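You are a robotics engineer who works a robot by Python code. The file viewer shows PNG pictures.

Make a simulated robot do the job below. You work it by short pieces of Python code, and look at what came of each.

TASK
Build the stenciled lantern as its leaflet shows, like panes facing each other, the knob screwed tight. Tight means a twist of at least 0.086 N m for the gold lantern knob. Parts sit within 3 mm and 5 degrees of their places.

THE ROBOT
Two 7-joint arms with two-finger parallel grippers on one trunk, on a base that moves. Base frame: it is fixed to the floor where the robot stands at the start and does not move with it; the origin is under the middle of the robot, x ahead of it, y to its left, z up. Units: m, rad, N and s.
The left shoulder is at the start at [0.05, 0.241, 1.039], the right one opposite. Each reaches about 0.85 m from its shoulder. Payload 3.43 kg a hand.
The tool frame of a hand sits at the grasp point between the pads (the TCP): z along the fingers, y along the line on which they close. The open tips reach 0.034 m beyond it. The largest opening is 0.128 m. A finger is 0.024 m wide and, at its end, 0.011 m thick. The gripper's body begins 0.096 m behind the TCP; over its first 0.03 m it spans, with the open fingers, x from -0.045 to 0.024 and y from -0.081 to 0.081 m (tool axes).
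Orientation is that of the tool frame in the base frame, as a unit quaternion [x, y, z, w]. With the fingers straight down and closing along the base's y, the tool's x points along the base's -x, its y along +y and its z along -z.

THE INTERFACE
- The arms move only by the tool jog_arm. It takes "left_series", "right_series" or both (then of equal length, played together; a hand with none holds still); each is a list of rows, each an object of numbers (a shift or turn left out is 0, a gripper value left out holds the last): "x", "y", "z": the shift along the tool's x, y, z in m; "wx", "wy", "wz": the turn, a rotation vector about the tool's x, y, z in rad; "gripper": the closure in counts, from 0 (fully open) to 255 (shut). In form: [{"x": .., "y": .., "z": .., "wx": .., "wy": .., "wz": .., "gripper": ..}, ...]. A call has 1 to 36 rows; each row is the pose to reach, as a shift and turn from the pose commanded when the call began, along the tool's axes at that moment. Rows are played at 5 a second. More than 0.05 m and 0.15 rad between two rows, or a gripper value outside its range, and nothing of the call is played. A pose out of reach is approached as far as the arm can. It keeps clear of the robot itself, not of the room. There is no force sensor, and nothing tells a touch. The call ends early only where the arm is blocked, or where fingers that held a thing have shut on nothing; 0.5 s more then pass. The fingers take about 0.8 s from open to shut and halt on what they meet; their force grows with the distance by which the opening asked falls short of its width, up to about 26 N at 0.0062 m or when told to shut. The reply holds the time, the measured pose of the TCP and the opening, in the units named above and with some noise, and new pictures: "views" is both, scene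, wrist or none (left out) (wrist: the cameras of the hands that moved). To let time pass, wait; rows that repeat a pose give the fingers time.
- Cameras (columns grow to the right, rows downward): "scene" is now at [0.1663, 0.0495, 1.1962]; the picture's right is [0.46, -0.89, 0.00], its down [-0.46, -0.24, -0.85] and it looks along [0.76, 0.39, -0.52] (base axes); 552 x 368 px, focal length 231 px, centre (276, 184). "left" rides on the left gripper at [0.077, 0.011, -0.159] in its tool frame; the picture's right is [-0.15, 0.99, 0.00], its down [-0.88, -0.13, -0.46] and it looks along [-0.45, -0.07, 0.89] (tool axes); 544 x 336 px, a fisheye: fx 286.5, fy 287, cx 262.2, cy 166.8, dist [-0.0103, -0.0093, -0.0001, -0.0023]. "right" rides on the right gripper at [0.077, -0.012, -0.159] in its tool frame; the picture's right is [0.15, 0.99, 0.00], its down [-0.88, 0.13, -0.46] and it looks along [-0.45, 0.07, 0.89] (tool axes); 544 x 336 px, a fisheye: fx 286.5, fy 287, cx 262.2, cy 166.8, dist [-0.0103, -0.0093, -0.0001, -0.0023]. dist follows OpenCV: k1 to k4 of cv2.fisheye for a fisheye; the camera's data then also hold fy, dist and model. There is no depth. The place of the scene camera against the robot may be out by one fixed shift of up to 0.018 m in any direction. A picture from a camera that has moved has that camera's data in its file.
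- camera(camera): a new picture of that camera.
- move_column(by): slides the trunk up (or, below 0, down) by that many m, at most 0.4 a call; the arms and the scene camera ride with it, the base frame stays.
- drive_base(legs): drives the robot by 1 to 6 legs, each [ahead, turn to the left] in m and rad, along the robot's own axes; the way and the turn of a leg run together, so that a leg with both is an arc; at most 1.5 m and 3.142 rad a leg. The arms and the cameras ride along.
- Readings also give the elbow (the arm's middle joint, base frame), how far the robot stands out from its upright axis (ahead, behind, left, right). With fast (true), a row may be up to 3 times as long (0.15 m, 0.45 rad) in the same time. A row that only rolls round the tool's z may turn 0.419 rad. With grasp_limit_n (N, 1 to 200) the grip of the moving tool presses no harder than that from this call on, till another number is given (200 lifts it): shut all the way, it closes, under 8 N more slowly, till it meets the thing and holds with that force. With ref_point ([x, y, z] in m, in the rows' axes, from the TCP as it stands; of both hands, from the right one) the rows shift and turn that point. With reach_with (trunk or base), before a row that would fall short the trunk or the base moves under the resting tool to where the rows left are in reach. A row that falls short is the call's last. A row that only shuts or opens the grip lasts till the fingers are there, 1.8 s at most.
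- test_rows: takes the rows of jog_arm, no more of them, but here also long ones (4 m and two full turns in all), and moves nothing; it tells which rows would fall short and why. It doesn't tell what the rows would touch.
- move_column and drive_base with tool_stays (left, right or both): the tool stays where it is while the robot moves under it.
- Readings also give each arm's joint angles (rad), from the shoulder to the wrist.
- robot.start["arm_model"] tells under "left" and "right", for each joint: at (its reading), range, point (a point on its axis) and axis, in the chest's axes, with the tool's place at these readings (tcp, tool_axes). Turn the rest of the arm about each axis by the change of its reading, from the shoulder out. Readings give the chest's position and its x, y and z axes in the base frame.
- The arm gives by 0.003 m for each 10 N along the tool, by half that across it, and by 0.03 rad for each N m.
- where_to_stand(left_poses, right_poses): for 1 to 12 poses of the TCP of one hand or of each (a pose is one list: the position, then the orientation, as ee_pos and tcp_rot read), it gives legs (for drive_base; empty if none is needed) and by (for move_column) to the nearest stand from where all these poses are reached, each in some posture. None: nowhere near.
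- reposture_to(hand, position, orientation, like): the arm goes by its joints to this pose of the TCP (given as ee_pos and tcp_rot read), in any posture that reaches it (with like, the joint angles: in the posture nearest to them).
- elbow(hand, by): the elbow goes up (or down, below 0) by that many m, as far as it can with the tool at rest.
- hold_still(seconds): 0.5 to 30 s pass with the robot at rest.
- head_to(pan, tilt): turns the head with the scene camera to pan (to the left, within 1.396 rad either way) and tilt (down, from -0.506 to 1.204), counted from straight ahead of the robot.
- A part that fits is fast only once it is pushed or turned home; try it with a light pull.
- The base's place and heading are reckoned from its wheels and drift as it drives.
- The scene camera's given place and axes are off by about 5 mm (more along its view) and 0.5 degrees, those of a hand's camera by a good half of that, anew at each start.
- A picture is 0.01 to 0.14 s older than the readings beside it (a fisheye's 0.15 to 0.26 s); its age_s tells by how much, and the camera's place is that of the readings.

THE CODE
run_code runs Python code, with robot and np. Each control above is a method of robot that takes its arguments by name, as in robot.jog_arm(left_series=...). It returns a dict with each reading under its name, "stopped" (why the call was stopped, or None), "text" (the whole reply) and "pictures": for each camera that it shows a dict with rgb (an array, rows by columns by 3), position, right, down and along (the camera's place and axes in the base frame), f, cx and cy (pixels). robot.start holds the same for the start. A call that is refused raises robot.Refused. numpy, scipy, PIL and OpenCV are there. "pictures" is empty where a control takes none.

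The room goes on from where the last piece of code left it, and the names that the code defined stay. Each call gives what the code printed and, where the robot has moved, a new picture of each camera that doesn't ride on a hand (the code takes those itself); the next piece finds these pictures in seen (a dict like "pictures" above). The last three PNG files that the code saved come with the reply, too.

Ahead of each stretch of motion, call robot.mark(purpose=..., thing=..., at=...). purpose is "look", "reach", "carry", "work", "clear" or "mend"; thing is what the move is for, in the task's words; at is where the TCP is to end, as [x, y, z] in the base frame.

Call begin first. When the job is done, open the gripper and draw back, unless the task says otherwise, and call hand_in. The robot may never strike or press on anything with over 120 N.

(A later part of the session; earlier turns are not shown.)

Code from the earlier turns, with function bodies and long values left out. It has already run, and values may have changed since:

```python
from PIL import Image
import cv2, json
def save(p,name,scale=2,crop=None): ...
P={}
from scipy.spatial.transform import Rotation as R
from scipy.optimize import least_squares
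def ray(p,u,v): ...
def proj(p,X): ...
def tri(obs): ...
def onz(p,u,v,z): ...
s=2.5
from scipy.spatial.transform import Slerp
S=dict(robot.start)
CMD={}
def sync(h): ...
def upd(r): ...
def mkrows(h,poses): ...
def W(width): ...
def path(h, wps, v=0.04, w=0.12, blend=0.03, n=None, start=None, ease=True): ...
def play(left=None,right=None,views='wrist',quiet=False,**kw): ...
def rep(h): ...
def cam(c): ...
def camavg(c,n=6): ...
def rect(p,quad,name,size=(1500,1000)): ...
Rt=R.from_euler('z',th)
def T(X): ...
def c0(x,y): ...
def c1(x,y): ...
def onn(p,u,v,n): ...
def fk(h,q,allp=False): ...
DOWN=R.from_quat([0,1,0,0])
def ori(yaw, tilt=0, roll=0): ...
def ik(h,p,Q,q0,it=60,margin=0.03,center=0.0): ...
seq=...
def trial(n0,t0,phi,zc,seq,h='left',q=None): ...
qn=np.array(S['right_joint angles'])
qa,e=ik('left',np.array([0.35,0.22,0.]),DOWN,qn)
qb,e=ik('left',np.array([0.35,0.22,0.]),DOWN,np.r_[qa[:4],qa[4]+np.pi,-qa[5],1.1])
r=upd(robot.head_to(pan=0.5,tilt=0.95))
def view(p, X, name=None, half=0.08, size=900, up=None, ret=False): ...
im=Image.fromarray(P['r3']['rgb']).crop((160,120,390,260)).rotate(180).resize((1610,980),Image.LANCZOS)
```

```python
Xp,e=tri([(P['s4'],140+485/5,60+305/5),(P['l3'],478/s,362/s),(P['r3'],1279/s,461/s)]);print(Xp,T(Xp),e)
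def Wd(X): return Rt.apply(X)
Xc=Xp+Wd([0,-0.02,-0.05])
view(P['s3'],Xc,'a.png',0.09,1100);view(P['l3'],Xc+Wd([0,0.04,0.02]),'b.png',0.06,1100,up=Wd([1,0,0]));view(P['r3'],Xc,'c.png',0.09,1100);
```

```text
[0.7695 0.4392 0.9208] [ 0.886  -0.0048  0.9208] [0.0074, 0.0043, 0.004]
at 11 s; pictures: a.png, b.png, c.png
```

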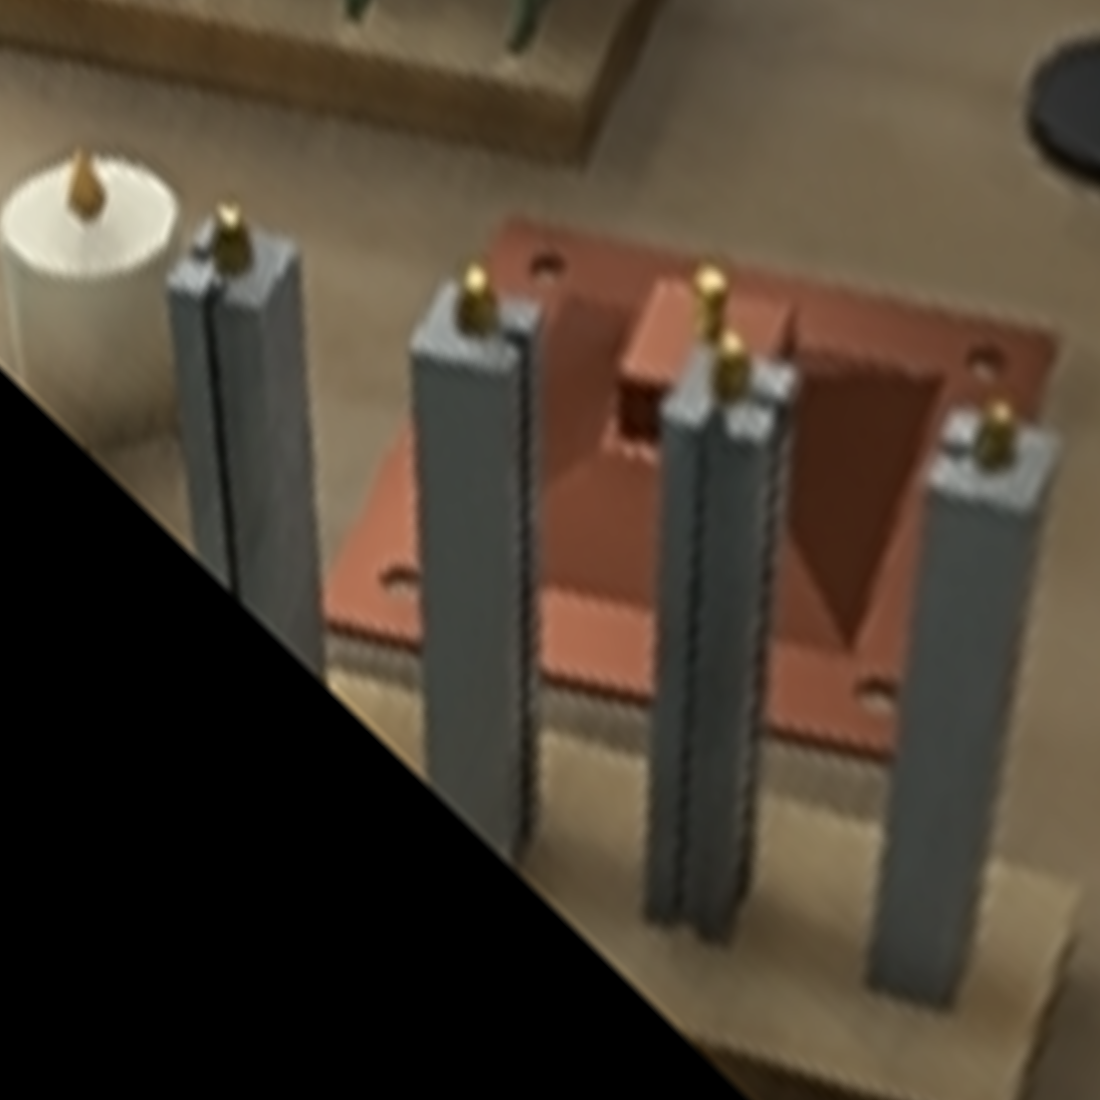

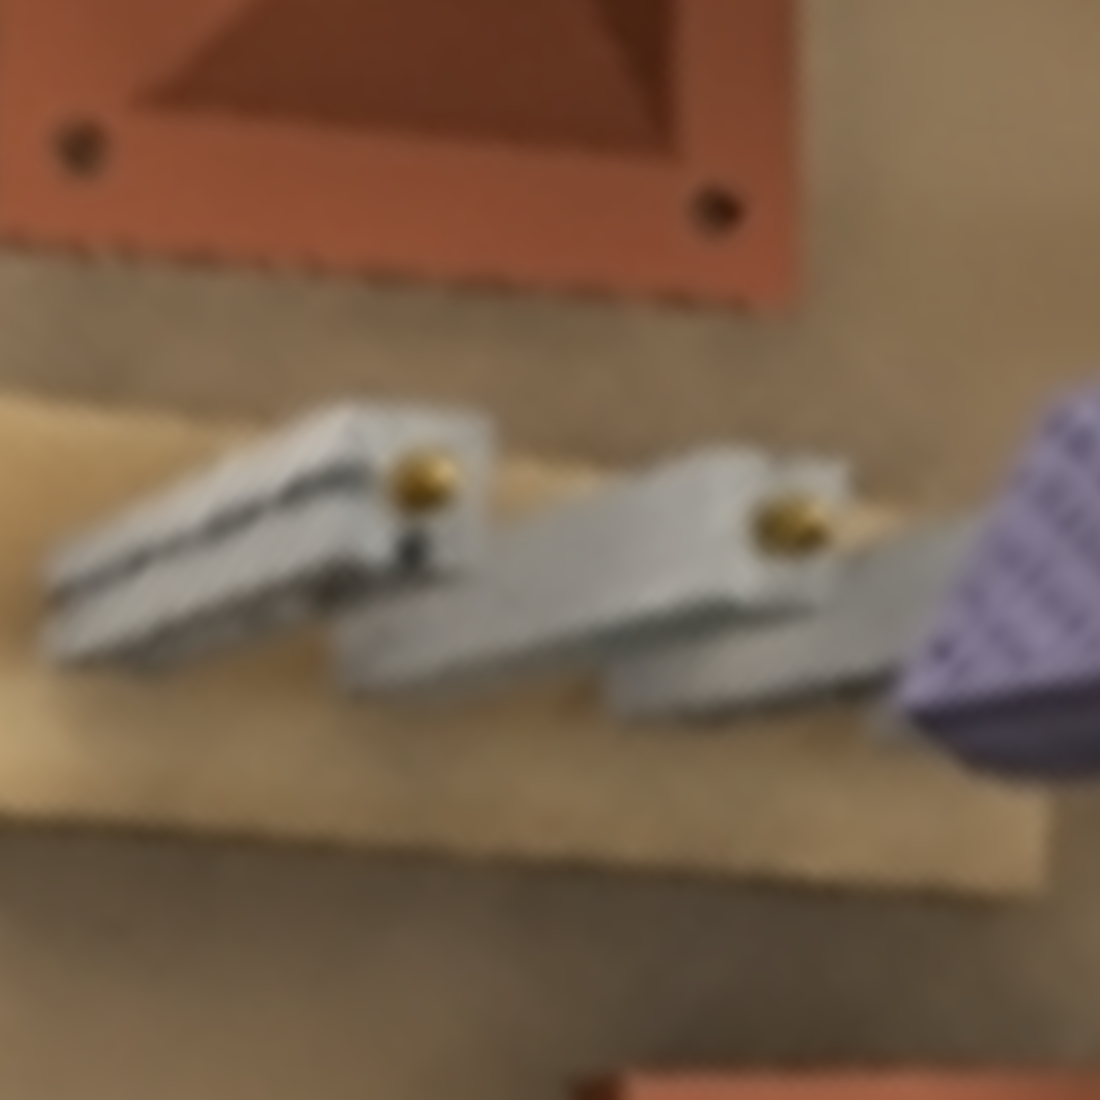

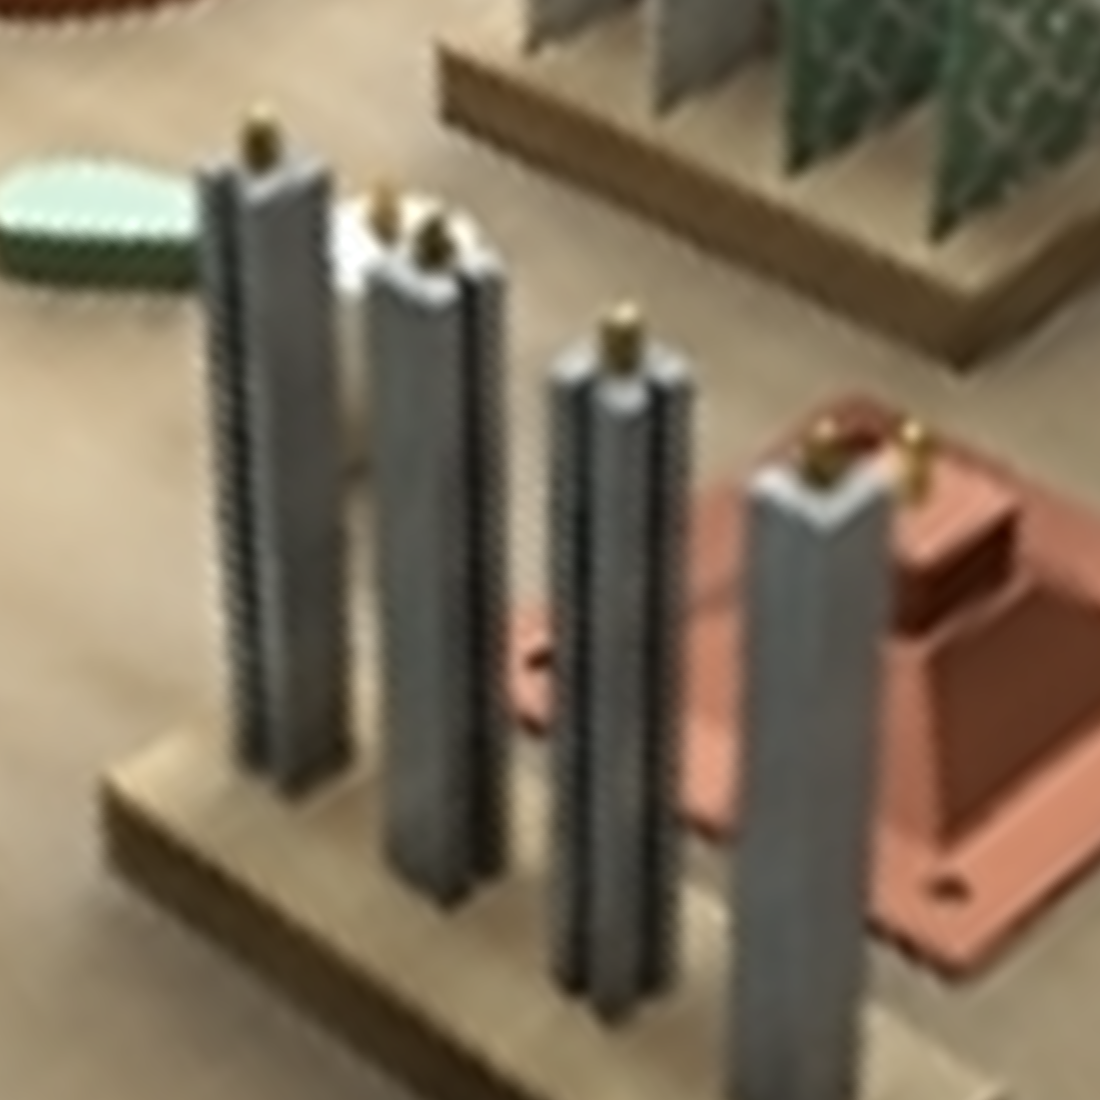

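```python
def Rc(p): 
    return R.from_matrix(np.c_[p['right'],p['down'],p['along']])
for k,h,st in(('left','left',robot.start),('l3','left',S),('right','right',robot.start),('r3','right',S)):
    Q=R.from_quat(st[h+'_tcp_rot']);print(k,Q.inv().apply(P[k]['position']-np.array(st[h+'_ee_pos'])),(Q.inv()*Rc(P[k])).as_rotvec())
for c in('left','right'):
    p=cam(c);print(p['position'],P[c[0]+'3']['position'],p['along'],P[c[0]+'3']['along'],S[c+'_ee_pos'],S[c+'_tcp_rot'], np.std(p['rgb'].astype(float)-cam(c)['rgb']))
CAL={c:np.zeros(6) for c in('left','right','scene')}
for k in P: P[k]['cam']={'l':'left','r':'right','s':'scene'}[k[0]]
def cp(p,cal=None):
    c=(cal or CAL)[p['cam']];Q=Rc(p);q=dict(p);q['position']=p['position']+(c[:3] if p['cam']=='scene' else Q.apply(c[:3]))
    M=(Q*R.from_rotvec(c[3:6])).as_matrix();q['right'],q['down'],q['along']=M.T;return q
def ortho(p,Xt,half,size=600,axes=((0,-1,0),(-1,0,0))):
    # Xt in table frame; picture right/down axes in table frame
    g=((np.arange(size)+.5)/size*2-1)*half;u,v=np.meshgrid(g,g)
    X=np.array(Xt)+u[...,None]*np.array(axes[0])+v[...,None]*np.array(axes[1])
    uv=proj(p,Wd(X.reshape(-1,3))).reshape(size,size,2).astype(np.float32)-0.5
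    return cv2.remap(p['rgb'],uv[...,0],uv[...,1],cv2.INTER_CUBIC),X
pts={'hFL':((632,655),(397,256),(1146,331)),'hFR':((853,649),(316,343),(1051,371)),'hNL':((634,865),(307,157),(1134,218)),'hNR':((885,855),(232,251),(1032,255))}
for k,(a,b,c) in pts.items():
    X,e=tri([(P['l3'],b[0]/s,b[1]/s),(P['r3'],c[0]/s,c[1]/s)]);print(k,T(X),e,T(onz(P['s4'],140+a[0]/5,60+a[1]/5,X[2])))
Image.fromarray(np.hstack([ortho(P[k],(0.765,-0.11,0.788),0.09,600)[0] for k in('l3','r3','s4')])).save('a.png')
```

```text
left [ 0.0775  0.0113 -0.1582] [-0.3499 -0.4055  1.6804]
l3 [ 0.0774  0.0097 -0.1594] [-0.3499 -0.4061  1.6792]
right [ 0.0763 -0.0098 -0.1588] [-0.3916 -0.3359  1.3947]
r3 [ 0.0757 -0.0096 -0.1583] [-0.3904 -0.3359  1.3967]
[0.6454 0.5545 1.2502] [0.6453 0.5543 1.2503] [ 0.4504 -0.0722 -0.8899] [ 0.4505 -0.0719 -0.8898] [0.7226, 0.5437, 1.0909] [0.006, 1.0, 0.0, 0.0] 1.2967733202903962
[ 0.6214 -0.0709  1.2604] [ 0.6215 -0.0708  1.2603] [ 0.4516  0.0622 -0.89  ] [ 0.4514  0.0625 -0.8901] [0.6973, -0.062, 1.102] [0.005, 1.0, 0.0, 0.0] 3.168175295353913
hFL [ 0.8098 -0.0526  0.7865] [0.0014, 0.0014] [ 0.8132 -0.0637  0.7865]
hFR [ 0.8114 -0.1526  0.7848] [0.0006, 0.0006] [ 0.8141 -0.1633  0.7848]
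hNL [ 0.7103 -0.0523  0.7858] [0.0026, 0.0026] [ 0.713  -0.0634  0.7858]
hNR [ 0.7112 -0.1526  0.7835] [0.0016, 0.0016] [ 0.7148 -0.1643  0.7835]
at 11 s; pictures: a.png
```

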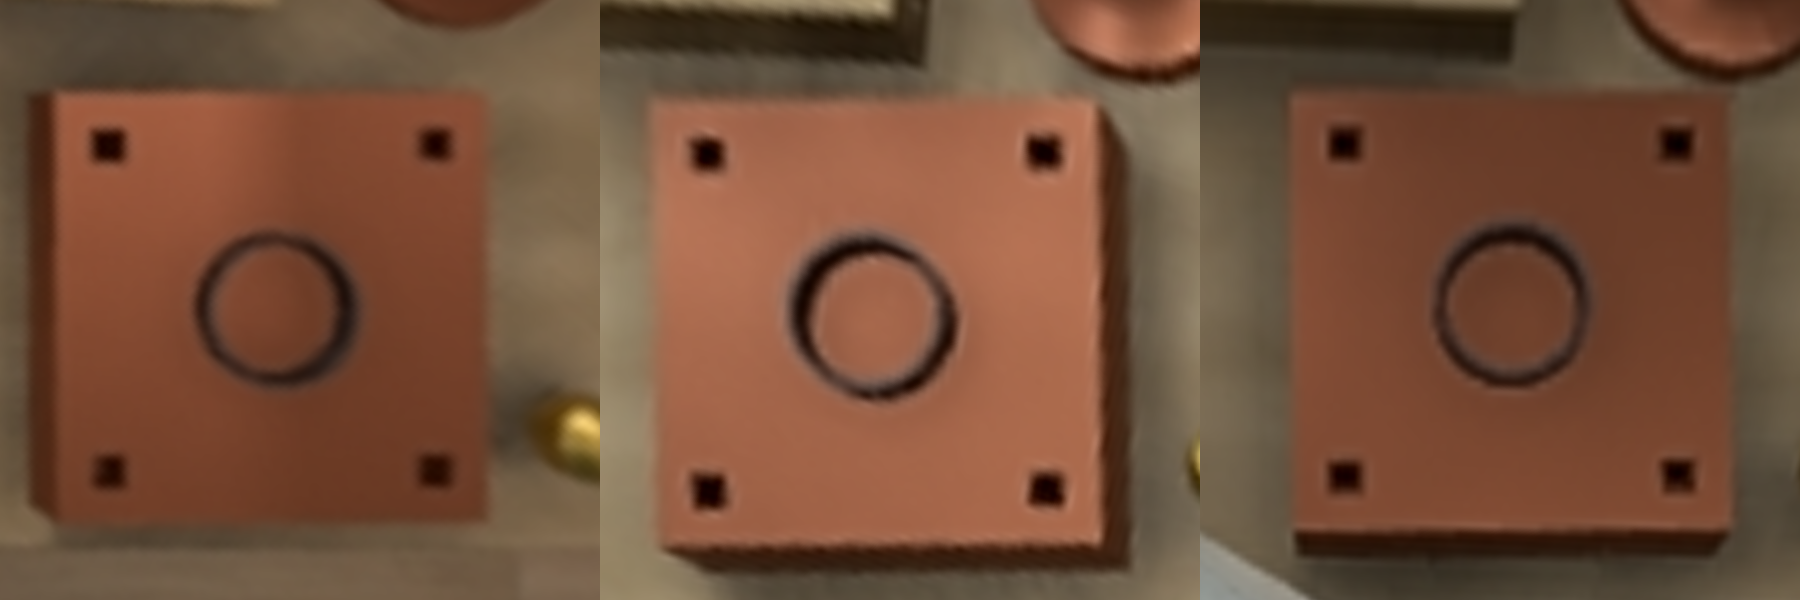

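```python
def TO(yaw,tilt=0,roll=0): return Rt*ori(yaw,tilt,roll)
def chest():
    return np.array(S['chest position']),R.from_euler('z',S['robot x, y, heading'][2])
c,Qc=chest()
pos=Wd([0.886,0.035,1.02]);Q=TO(-90)
qg,e=ik('left',Qc.inv().apply(pos-c),Qc.inv()*Q,[2.0,1.28,-1.89,2.13,1.7,-1.57,-0.18],center=0.1);print(qg,e)
q0=np.array(S['left_joint angles'])
for u in np.linspace(0,1,9):
    a,B,pts=fk('left',q0+(qg-q0)*u,True);print(T(c+Qc.apply(a)),B[:,2],pts[3])
```

```text
[ 2.3561  1.0873 -2.02    1.881   1.9773 -1.7152 -0.2913] 9.962445061200139e-05
[0.8971 0.1082 1.0904] [ 0.0009 -0.0012 -1.    ] [0.0947 0.494  0.1748]
[0.8993 0.1641 1.0773] [ 0.0507 -0.0991 -0.9938] [0.0471 0.5183 0.1403]
[0.8958 0.1863 1.0473] [ 0.083  -0.2238 -0.9711] [0.0242 0.5363 0.0933]
[0.8923 0.174  1.015 ] [ 0.0864 -0.3415 -0.9359] [0.0281 0.5474 0.0469]
[0.8889 0.1373 0.9924] [ 0.0563 -0.4181 -0.9067] [0.0544 0.5514 0.0137]
[0.8838 0.0919 0.9839] [ 0.0066 -0.4271 -0.9042] [0.0938 0.5486 0.0025]
[0.8784 0.0531 0.9872] [-0.0337 -0.3552 -0.9342] [0.134  0.5397 0.0168]
[0.8775 0.032  0.999 ] [-0.0375 -0.2061 -0.9778] [0.1625 0.5256 0.0542]
[0.886  0.0349 1.0199] [ 0.0002 -0.0001 -1.    ] [0.1694 0.5072 0.1069]
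at 11 s; pictures: none, as the robot has not moved
```

```python
robot.mark(purpose='reach',thing='first lantern post',at=Wd([0.886,0.035,0.87]).tolist())
pos=Wd([0.886,0.035,1.025])
r=upd(robot.reposture_to(hand='left',position=pos.tolist(),orientation=Q.as_quat().tolist(),like=qg.tolist()));print(r['text'])
CMD['left']=(pos,Q);rep('left')
def snap(k,c='left',n=6):
    p=camavg(c,n);p['cam']=c
    p['ee']=np.array(S['left_ee_pos']);p['rot']=R.from_quat(S['left_tcp_rot']);p['cmd']=CMD['left'];p['q']=S['left_joint angles'];p['w']=S['left_grip_width'];p['chest']=S['chest position']
    P[k]=p;return p
p=snap('l5');print(p['rot'].inv().apply(p['position']-p['ee']))
def savel(p,name,scale=2.5,crop=None):
    im=Image.fromarray(p['rgb'])
    if crop: im=im.crop(crop)
    im.resize((int(im.width*scale),int(im.height*scale)),Image.LANCZOS).save(name)
savel(p,'a.png')
```

```text
t: 16.4
left_ee_pos: [0.7471, 0.4732, 1.0243]
left_tcp_rot: [0.502, 0.865, 0.001, 0.001]
left_grip_width: 0.1278
left_joint angles: [2.327, 1.091, -1.97, 1.878, 1.972, -1.738, -0.288]
left_elbow: [0.5228, 0.6637, 1.2006]
right_ee_pos: [0.6973, -0.0619, 1.1022]
right_tcp_rot: [0.005, 1.0, 0.0, 0.0]
right_grip_width: 0.1282
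right_joint angles: [2.264, 0.866, -1.604, 1.902, -0.969, 1.876, -2.018]
right_elbow: [0.5584, -0.31, 1.2349]
trunk travel left (down, up): [-0.27, 0.131]
robot x, y, heading: [0.3459, 0.1554, -0.013]
stands out: [0.476, 0.28, 0.577, 0.526]
chest position: [0.3457, 0.1579, 1.098]
chest axes: [[0.9999, -0.0112, 0.0], [0.0112, 0.9999, 0.0], [0.0, 0.0, 1.0]]
head pan, tilt: [0.501, 0.949]
left t 16.4 pos [0.7471, 0.4732, 1.0243] err mm [-2.5 -0.4 -0.7] rot err deg [ 0.04 -0.16 -0.28] w 0.1278 q [2.327, 1.091, -1.97, 1.878, 1.972, -1.738, -0.288] chest [0.3457, 0.1579, 1.098]
[ 0.0749  0.0127 -0.159 ]
at 16 s; pictures: scene, a.png
```

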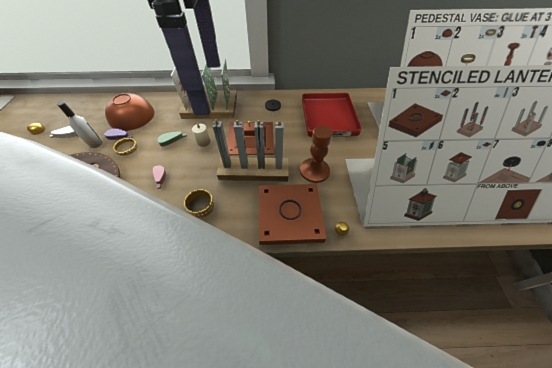

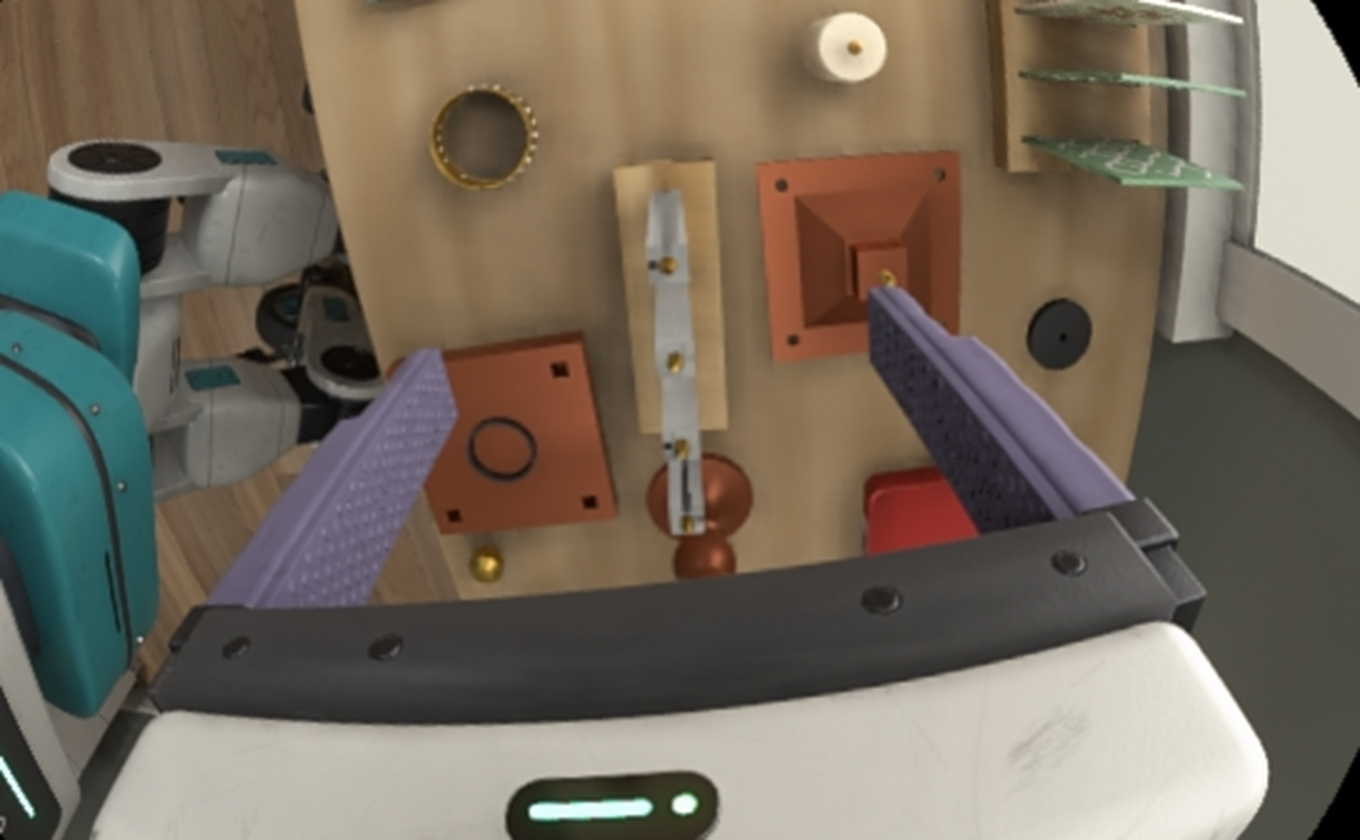

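```python
DBG=[]
def blob(p,uv,z,rad,mode='dark',ch=0,it=3):
    # centroid of a dark/gold blob near pixel uv, on the plane z; returns pixel
    q=cp(p);X=T(onz(q,uv[0],uv[1],z))
    for i in range(it):
        im,G=ortho(q,X,rad*1.35,81);f=im.astype(float)
        if mode=='dark': a=-f[...,ch]
        elif mode=='bright': a=f[...,ch]
        elif mode=='gold': a=(f[...,0]-f[...,2])/(f[...,0]+f[...,2]+20)
        elif mode=='notred': a=-(f[...,0]-f[...,1])
        d=G[...,:2]-X[:2];rr=np.linalg.norm(d,axis=-1);ring=(rr>rad)&(rr<1.3*rad)
        A=np.c_[np.ones(ring.sum()),d[ring]];cf=np.linalg.lstsq(A,a[ring],rcond=None)[0]
        a=a-(cf[0]+d@cf[1:]);a[rr>rad]=0;m=np.percentile(a[rr<rad],98)
        w=np.clip((a/m-0.25)/0.4,0,1);X=(G*w[...,None]).sum((0,1))/w.sum()
    im,G=ortho(q,X,rad*1.35,160);im=im.copy();cv2.drawMarker(im,(80,80),(0,255,255),0,12,1);DBG.append(im)
    return proj(q,Wd(X))[0]
def dbg(name='d.png',n=10):
    global DBG
    ims=DBG+[np.zeros_like(DBG[0])]*((-len(DBG))%n if len(DBG)>n else 0)
    Image.fromarray(np.vstack([np.hstack(ims[i:i+n]) for i in range(0,len(ims),n)])).save(name);DBG=[]
OBS={}
FE={'h':(0.785,0.0095,'dark'),'r':(0.772,0.006,'notred'),'c':(0.773,0.005,'dark')}
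def add(k,name,uv):
    z,rad,mode=FE[name[0]];OBS[(k,name)]=blob(P[k],uv,z,rad,mode)
for k,(a,b,c_) in pts.items():
    add('s4',k,(140+a[0]/5,60+a[1]/5));add('l3',k,np.array(b)/s);add('r3',k,np.array(c_)/s)
for k,a in dict(hFL=(560,369),hFR=(589,502),hNR=(454,515),rNL=(781,185),rFL=(940,174),rNR=(793,340),cap=(1062,338)).items(): add('l5',k,np.array(a)/s)
for k,a in dict(rNL=(632,318),rFL=(714,415),rNR=(532,397),rFR=(616,482),cap=(671,567)).items(): add('l3',k,np.array(a)/s)
for k,a in dict(rNL=(457,450),rNR=(643,447),rFR=(642,325),cap=(665,220)).items(): add('s4',k,(140+a[0]/5,60+a[1]/5))
dbg()
view(P['l5'],Wd([0.886,-0.02,0.9]),'a.png',0.085,1200,up=Wd([1,0,0]));
```

```text
Traceback (most recent call last):
  File "code16", line 26, in <module>
    for k,(a,b,c_) in pts.items():
                      ^^^^^^^^^
AttributeError: 'list' object has no attribute 'items'
at 16 s; pictures: none, as the robot has not moved
```

```python
hp={'hFL':((632,655),(397,256),(1146,331)),'hFR':((853,649),(316,343),(1051,371)),'hNL':((634,865),(307,157),(1134,218)),'hNR':((885,855),(232,251),(1032,255))}
for k,(a,b,c_) in hp.items():
    add('s4',k,(140+a[0]/5,60+a[1]/5));add('l3',k,np.array(b)/s);add('r3',k,np.array(c_)/s)
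for k,a in dict(hFL=(560,369),hFR=(589,502),hNR=(454,515),rNL=(781,185),rFL=(940,174),rNR=(793,340),cap=(1062,338)).items(): add('l5',k,np.array(a)/s)
for k,a in dict(rNL=(632,318),rFL=(714,415),rNR=(532,397),rFR=(616,482),cap=(671,567)).items(): add('l3',k,np.array(a)/s)
for k,a in dict(rNL=(457,450),rNR=(643,447),rFR=(642,325),cap=(665,220)).items(): add('s4',k,(140+a[0]/5,60+a[1]/5))
dbg()
view(P['l5'],Wd([0.886,-0.02,0.9]),'a.png',0.085,1200,up=Wd([1,0,0]));
for nm in sorted({n for k,n in OBS}):
    o=[(P[k],*OBS[(k,nm)]) for k in('l3','l5') if (k,nm) in OBS]
    if len(o)>1: X,e=tri(o);print(nm,T(X),e)
```

```text
cap [ 1.2656 -0.1658  0.5912] [0.0004, 0.0004]
hFL [ 0.8108 -0.058   0.7736] [0.0011, 0.0011]
hFR [ 0.8111 -0.1573  0.776 ] [0.0012, 0.0012]
hNR [ 0.7111 -0.1561  0.7766] [0.0019, 0.0019]
rFL [1.08   0.0249 0.7141] [0.0015, 0.0015]
rNL [0.9647 0.0311 0.7368] [0.0011, 0.0011]
rNR [ 0.9631 -0.0729  0.7392] [0.0002, 0.0002]
at 16 s; pictures: d.png, a.png
```

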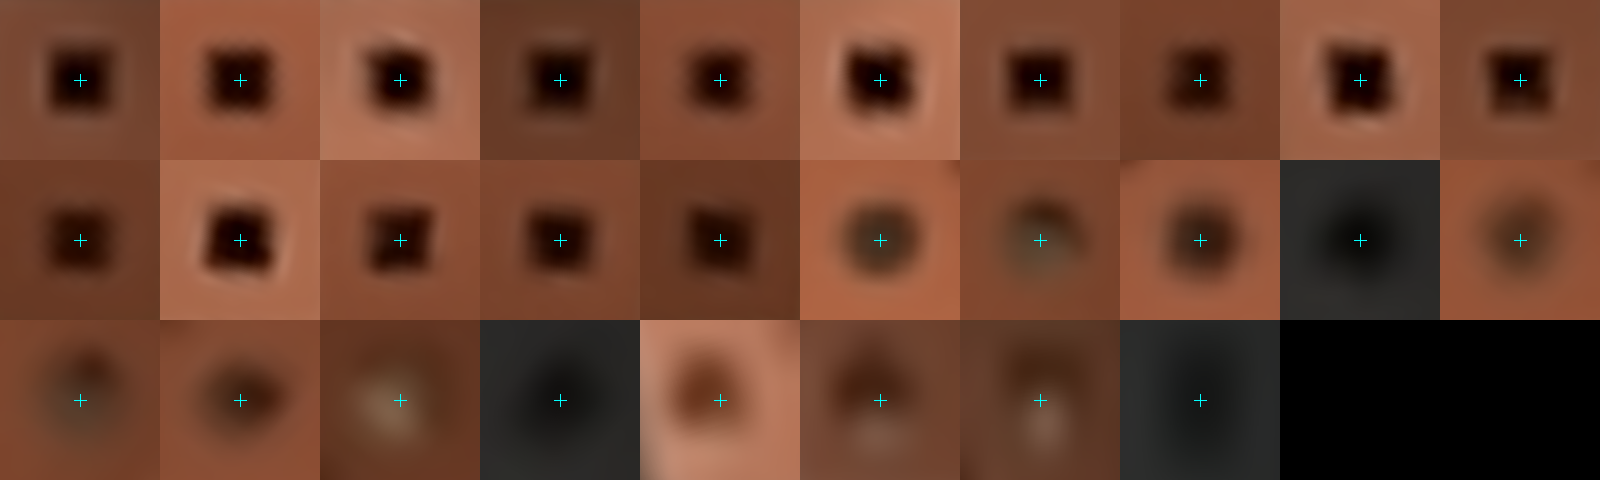

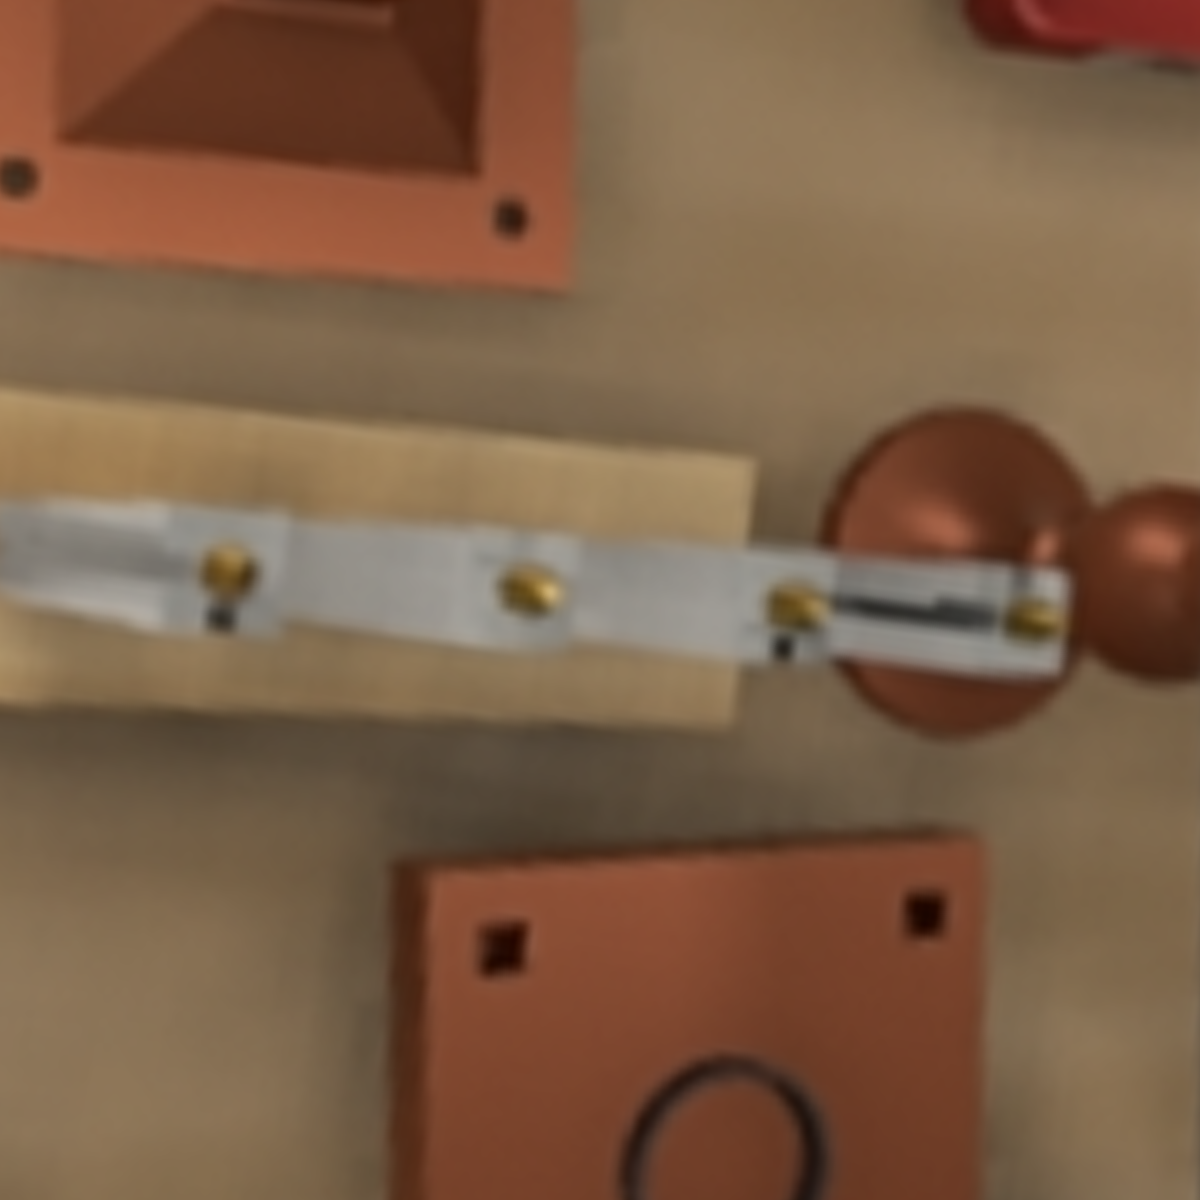

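```python
FE['p']=(0.921,0.0065,'gold')
for k,a in dict(p1=(668,265),p2=(675,362),p3=(681,448),p4=(687,524)).items(): add('l5',k,np.array(a)/s)
for k,a in dict(p1=(538,316),p2=(478,361)).items(): add('l3',k,np.array(a)/s)
def fromview(k,vq,uv):
    o,d=ray(vq,*uv);return proj(P[k],o+d*0.3)[0]
vq=view(P['r3'],Xc,None,0.09,1100)
for k,a in dict(p1=(261,141),p2=(433,241),p3=(622,343),p4=(823,459)).items(): OBS[('r3',k)]=fromview('r3',vq,a)
vq=view(P['s3'],Xc,None,0.09,1100)
for k,a in dict(p1=(232,244),p2=(477,305),p3=(731,370),p4=(998,440)).items(): OBS[('s3',k)]=fromview('s3',vq,a)
for k,a in dict(rFL=(548,267),rFR=(985,362),rNL=(401,578),rNR=(878,694)).items(): add('s3',k,fromview('s3',vq,a))
add('s3','hFR',(516/s,887/s))
dbg()
CO={'FL':(1,1),'FR':(1,-1),'NL':(-1,1),'NR':(-1,-1)}
def sq(b,a,c):
    v=np.array(CO[c])*a/2;cs,sn=np.cos(b[3]),np.sin(b[3]);return np.array([b[0]+cs*v[0]-sn*v[1],b[1]+sn*v[0]+cs*v[1],b[2]])
EST={'a':np.array([0.1]),'h':np.array([0.76,-0.103,0.785,0]),'r':np.array([1.01,-0.015,0.772,0])}
PE={}
def cpk(k,cal=None,pe=None):
    q=cp(P[k],cal);e=(pe if pe is not None else PE).get(k)
    if e is not None:
        q['position']=q['position']+e[:3];Q=R.from_rotvec(e[3:]).as_matrix()
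        for a in('right','down','along'): q[a]=Q@q[a]
    return q
def point(nm,E):
    if nm[-2:] in CO and nm[:-2] in E: return sq(E[nm[:-2]],E['a'][0],nm[-2:])
    return E[nm]
def BA(sp=0.0003,sr=0.0006,verbose=True):
    for k,nm in OBS:
        if not(nm[-2:] in CO and nm[:-2] in EST) and nm not in EST:
            EST[nm]=T(tri([(cp(P[kk]),*OBS[(kk,n)]) for kk,n in OBS if n==nm])[0])
    ks=sorted({k for k,n in OBS})
    items=[('C',c,CAL[c]) for c in CAL]+[('E',n,EST[n]) for n in EST]+[('P',k,PE.get(k,np.zeros(6))) for k in ks]
    x0=np.concatenate([v for _,_,v in items])
    by={k:[n for kk,n in OBS if kk==k] for k in ks}
    def un(x):
        D={'C':{},'E':{},'P':{}};i=0
        for t,n,v in items: D[t][n]=x[i:i+len(v)];i+=len(v)
        return D
    def f(x,det=False):
        D=un(x);res=[];dd={}
        for k in ks:
            q=cpk(k,D['C'],D['P']);X=Wd(np.array([point(n,D['E']) for n in by[k]]))
            e=proj(q,X)-np.array([OBS[(k,n)] for n in by[k]]);dd[k]=e
            res.append((e/np.array([{'h':0.12,'r':0.2}.get(n[0],0.35) for n in by[k]])[:,None]).ravel())
            res.append(D['P'][k]/np.r_[[sp]*3,[sr]*3])
        for c in CAL: res.append(D['C'][c]/(np.r_[[0.01]*3,[0.009]*3] if c=='scene' else np.r_[[0.003]*3,[0.005]*3]))
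        return dd if det else np.concatenate(res)
    r=least_squares(f,x0,x_scale=1e-3,loss='soft_l1',f_scale=2);D=un(r.x);CAL.update(D['C']);EST.update(D['E']);PE.update(D['P'])
    sd=un(np.sqrt(np.diag(np.linalg.pinv(r.jac.T@r.jac))))
    if verbose:
        print('cost',r.cost,len(r.fun)-len(r.x))
        for c in CAL: print(c,CAL[c]*1e3,'+-',(sd['C'][c]*1e3).round(1))
        for n in EST: print(n,EST[n],'+-',(sd['E'][n]*1e3).round(1))
        for k,e in f(r.x,True).items(): print(k,'rms px',np.sqrt((e**2).mean()).round(2),(PE[k]*1e3).round(1))
BA()
```

```text
cost 64.31118628864846 70
left [  3.2815   1.084   -5.9276 -10.207   -4.693   -0.9883] +- [1.1 1.7 2.9 1.9 2.3 2.9]
right [ 0.1276  0.0276  6.4239 -0.7952 -7.2616  5.9278] +- [2.5 2.1 3.2 2.9 3.7 2.8]
scene [-10.0777   4.5751  -4.1221  11.6063   8.1973   2.1862] +- [1.7 2.2 3.3 2.  2.9 1.8]
a [0.1007] +- [0.5]
h [ 0.7621 -0.1093  0.783  -0.0035] +- [0.8 1.2 3.9 2.7]
r [ 1.0122 -0.0179  0.7641 -0.0141] +- [1.2 0.9 4.  3.2]
cap [ 1.1583 -0.0865  0.7698] +- [2.5 1.6 4.5]
p1 [0.8924 0.0345 0.9136] +- [0.8 0.8 3.6]
p2 [ 0.8896 -0.0073  0.9141] +- [0.9 0.8 3.6]
p3 [ 0.8868 -0.049   0.9148] +- [0.9 1.  3.6]
p4 [ 0.8842 -0.0906  0.9143] +- [1.  1.1 3.6]
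l3 rms px 0.31 [-0.   0.   0.2  0.7 -0.  -3.9]
l5 rms px 0.2 [ 0.  -0.  -0.1 -0.5  0.6  3.4]
r3 rms px 0.12 [ 0.   0.  -0.  -0.  -0.  -0.1]
s3 rms px 0.2 [-0.   0.2  0.   0.1 -0.3  0.2]
s4 rms px 0.18 [ 0.  -0.2 -0.  -0.3  0.1 -0.1]
at 16 s; pictures: d.png
```

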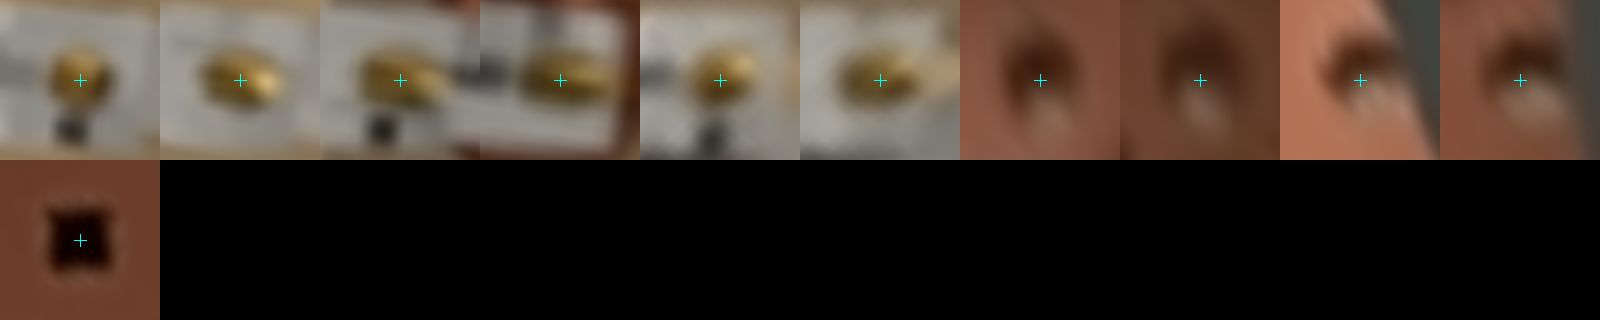

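```python
BA(0.001,0.004)
p=P['l5']
def toolcam(p):
    q=cp(p);Q=p['rot'].inv();q['position']=Q.apply(q['position']-p['ee'])
    for a in('right','down','along'): q[a]=Q.apply(q[a])
    return q
tc=toolcam(p);print(tc['position'])
print(proj(tc,np.array([[x,y,0.034] for y in(-.064,.064) for x in(.012,-.012)]))*2.5)
im=Image.fromarray(p['rgb'])
Image.fromarray(np.hstack([np.array(im.crop(b).resize((720,720),Image.BICUBIC)) for b in((140,125,200,185),(330,100,390,160))])).save('a.png')
```

```text
cost 23.430508677119676 70
left [ 0.3304  1.0473 -5.8124 -2.7447 -3.697  -4.38  ] +- [1.6 1.9 3.  3.3 3.5 3.9]
right [ 0.2345 -0.9846  5.1616  0.6901 -3.2729  1.1716] +- [2.8 2.4 3.2 3.7 4.1 3.8]
scene [-11.0845   4.0781  -2.9897   6.5876   4.0724  -1.963 ] +- [2.3 2.7 3.4 3.6 4.4 3.9]
a [0.1004] +- [0.7]
h [ 0.7582 -0.1077  0.784   0.0019] +- [1.7 1.8 4.3 3.7]
r [ 1.0069 -0.0152  0.7644 -0.0089] +- [2.3 1.8 4.4 4.1]
cap [ 1.1522 -0.0824  0.7694] +- [3.6 2.4 4.9]
p1 [0.888  0.036  0.9144] +- [1.7 1.6 3.8]
p2 [ 0.8854 -0.0056  0.9148] +- [1.7 1.6 3.8]
p3 [ 0.883  -0.047   0.9151] +- [1.7 1.6 3.8]
p4 [ 0.8807 -0.0884  0.9145] +- [1.8 1.7 3.8]
l3 rms px 0.1 [-0.2 -0.1  1.6  3.7  1.7 -4.6]
l5 rms px 0.09 [ 0.2  0.  -0.8 -8.6  5.3  6.9]
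r3 rms px 0.09 [ 0.1  0.  -0.4 -1.5  0.2 -1.6]
s3 rms px 0.13 [-0.1  0.6 -0.3 -0.4 -1.7 -0.1]
s4 rms px 0.16 [-0.  -0.6  0.2 -0.7  0.1 -0.2]
[ 0.0765  0.0133 -0.1647]
[[439.2197 334.1133]
 [458.5368 403.6955]
 [860.9762 276.6413]
 [863.6014 351.2238]]
at 16 s; pictures: a.png
```

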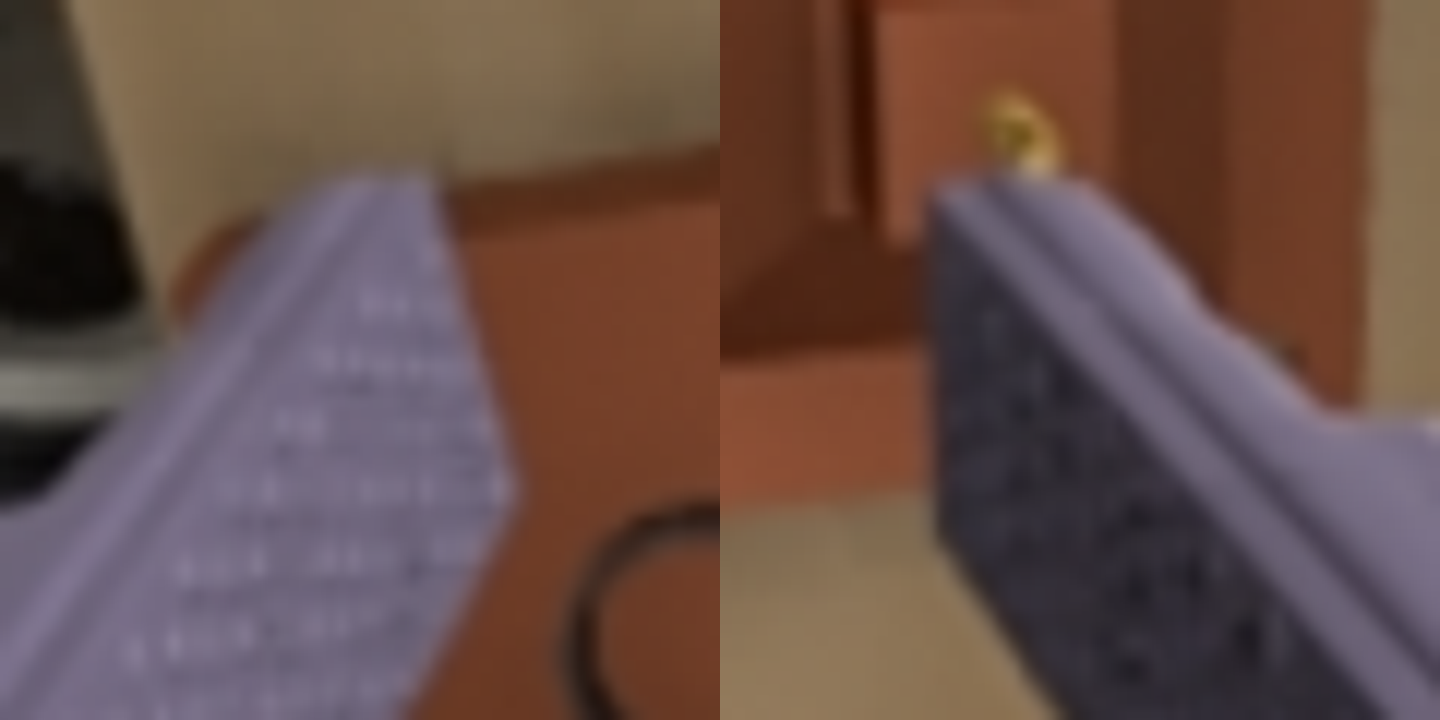

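```python
from scipy.ndimage import map_coordinates,gaussian_filter1d
def edgepts(q,A,B,n=12,rng=3.,pol=0,chan=None,minc=2.0):
    # q camera, A,B 3D ends in q's frame; returns fractions, found pixels, normals
    fr=np.linspace(0,1,n);X=A+fr[:,None]*(B-A);uv=proj(q,X);tg=proj(q,X+1e-3*(B-A))-uv;tg/=np.linalg.norm(tg,axis=1)[:,None]
    nr=np.c_[-tg[:,1],tg[:,0]];ds=np.arange(-rng-1,rng+1.01,0.1);im=q['rgb'].astype(np.float32);out=[]
    for i in range(n):
        pp=uv[i]+ds[None,:,None]*nr[i]+np.linspace(-1.5,1.5,5)[:,None,None]*tg[i]-0.5
        if pp.min()<1 or pp[...,0].max()>im.shape[1]-2 or pp[...,1].max()>im.shape[0]-2: continue
        pr=cv2.remap(im,pp[...,0].astype(np.float32),pp[...,1].astype(np.float32),cv2.INTER_CUBIC).mean(0)
        g=gaussian_filter1d(pr,6,axis=0,order=1,mode='nearest')*10
        if chan is None and pol==0: m=np.linalg.norm(g,axis=1)/1.73
        else:
            m=g@(np.array(chan) if chan is not None else np.ones(3)/3);m=m*pol if pol else abs(m)
        m2=m.copy();m2[abs(ds)>rng]=-1e9;j=m2.argmax()
        if m[j]<minc or m[j]<m[j-1] or m[j]<m[j+1]: continue
        dd=ds[j]+0.1*0.5*(m[j-1]-m[j+1])/(m[j-1]-2*m[j]+m[j+1]-1e-9)
        out.append((fr[i],uv[i]+dd*nr[i],nr[i]))
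    if not out: return np.zeros(0),np.zeros((0,2)),np.zeros((0,2))
    return tuple(np.array(a) for a in zip(*out))
def efit(model,x0,sig,rngs=(3,2,1.2),extra=None,spx=0.3,xinit=None):
    # model(x)-> list of (cam,A,B,opts)
    x0=np.array(x0,float);sig=np.array(sig,float);x=x0.copy() if xinit is None else np.array(xinit,float)
    for rng in rngs:
        ms=[edgepts(q,A,B,rng=rng,**o) for q,A,B,o in model(x)]
        def f(x):
            res=[((proj(q,A+m[0][:,None]*(B-A))-m[1])*m[2]).sum(1)/spx for (q,A,B,o),m in zip(model(x),ms) if len(m[0])]
            return np.concatenate(res+([extra(x)] if extra else [])+[(x-x0)/sig])
        r=least_squares(f,x,x_scale=sig,loss='soft_l1');x=r.x
    sd=np.sqrt(np.diag(np.linalg.pinv(r.jac.T@r.jac)))
    info=[(len(m[0]),round(float(np.median(((proj(q,A+m[0][:,None]*(B-A))-m[1])*m[2]).sum(1))),2) if len(m[0]) else None) for (q,A,B,o),m in zip(model(x),ms)]
    return x,sd,ms,info
def overlay(q,segs,crop,scale=8,ptsl=(),name=None,gain=1.0):
    x0,y0,x1,y1=[int(v) for v in crop]
    im=np.array(Image.fromarray(q['rgb']).crop((x0,y0,x1,y1)).resize((int((x1-x0)*scale),int((y1-y0)*scale)),Image.BICUBIC))
    if gain!=1: im=np.clip(im*float(gain),0,255).astype(np.uint8)
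    for sg in segs:
        A,B=np.array(sg[0]),np.array(sg[1]);uv=(proj(q,A+np.linspace(0,1,12)[:,None]*(B-A))-[x0,y0])*scale-0.5
        cv2.polylines(im,[np.round(uv*16).astype(np.int32)],False,sg[2] if len(sg)>2 else (0,255,255),1,cv2.LINE_AA,4)
    for pl in ptsl:
        for u in np.atleast_2d(pl): cv2.circle(im,tuple(int(v) for v in np.round(((u-[x0,y0])*scale-.5)*16)),32,(255,0,255),-1,cv2.LINE_AA,4)
    if name: Image.fromarray(im).save(name)
    return im
def mkcam(p,pos,Q):
    q=dict(p);q['position']=np.array(pos);q['right'],q['down'],q['along']=Q.as_matrix().T;return q
Q0=R.from_rotvec([-0.3499,-0.4058,1.6798]);t0=np.array([0.077,0.011,-0.159])
def fmodel(x,p=P['l5'],hw=0.064):
    q=mkcam(p,t0+x[:3],R.from_rotvec(x[3:6])*Q0);out=[];w=x[6];tp=x[7]
    for sy in(-1,1):
        y=sy*hw
        out.append((q,np.array([-w*.8,y,0.034]),np.array([w*.8,y,0.034]),dict(n=10)))
        for sx in(-1,1):
            out.append((q,np.array([sx*(w+tp*.004),y,0.030]),np.array([sx*(w+tp*.07),y,-0.036]),dict(n=16)))
    return out
x,sd,ms,info=efit(fmodel,[0,0,0,0,0,0,0.0115,0],[.003]*3+[.005]*3+[.001,.02],xinit=[0.002,0,0,0,0,0,0.011,0],rngs=(3,2,1.5))
print(x*1e3,sd*1e3,info);m=fmodel(x)
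overlay(m[0][0],[a[1:3] for a in m],(100,100,440,250),5,[a[1] for a in ms],'a.png',1.3);
```

```text
[ 0.2593  1.393  -1.696   3.3808  1.4969  1.4804 11.7994  0.6029] [0.355  0.4879 0.2446 1.6091 2.2211 2.0709 0.1075 2.4327] [(10, -0.03), (16, 0.17), (15, -0.2), (10, -0.05), (16, 0.14), (16, -0.17)]
at 16 s; pictures: a.png
```

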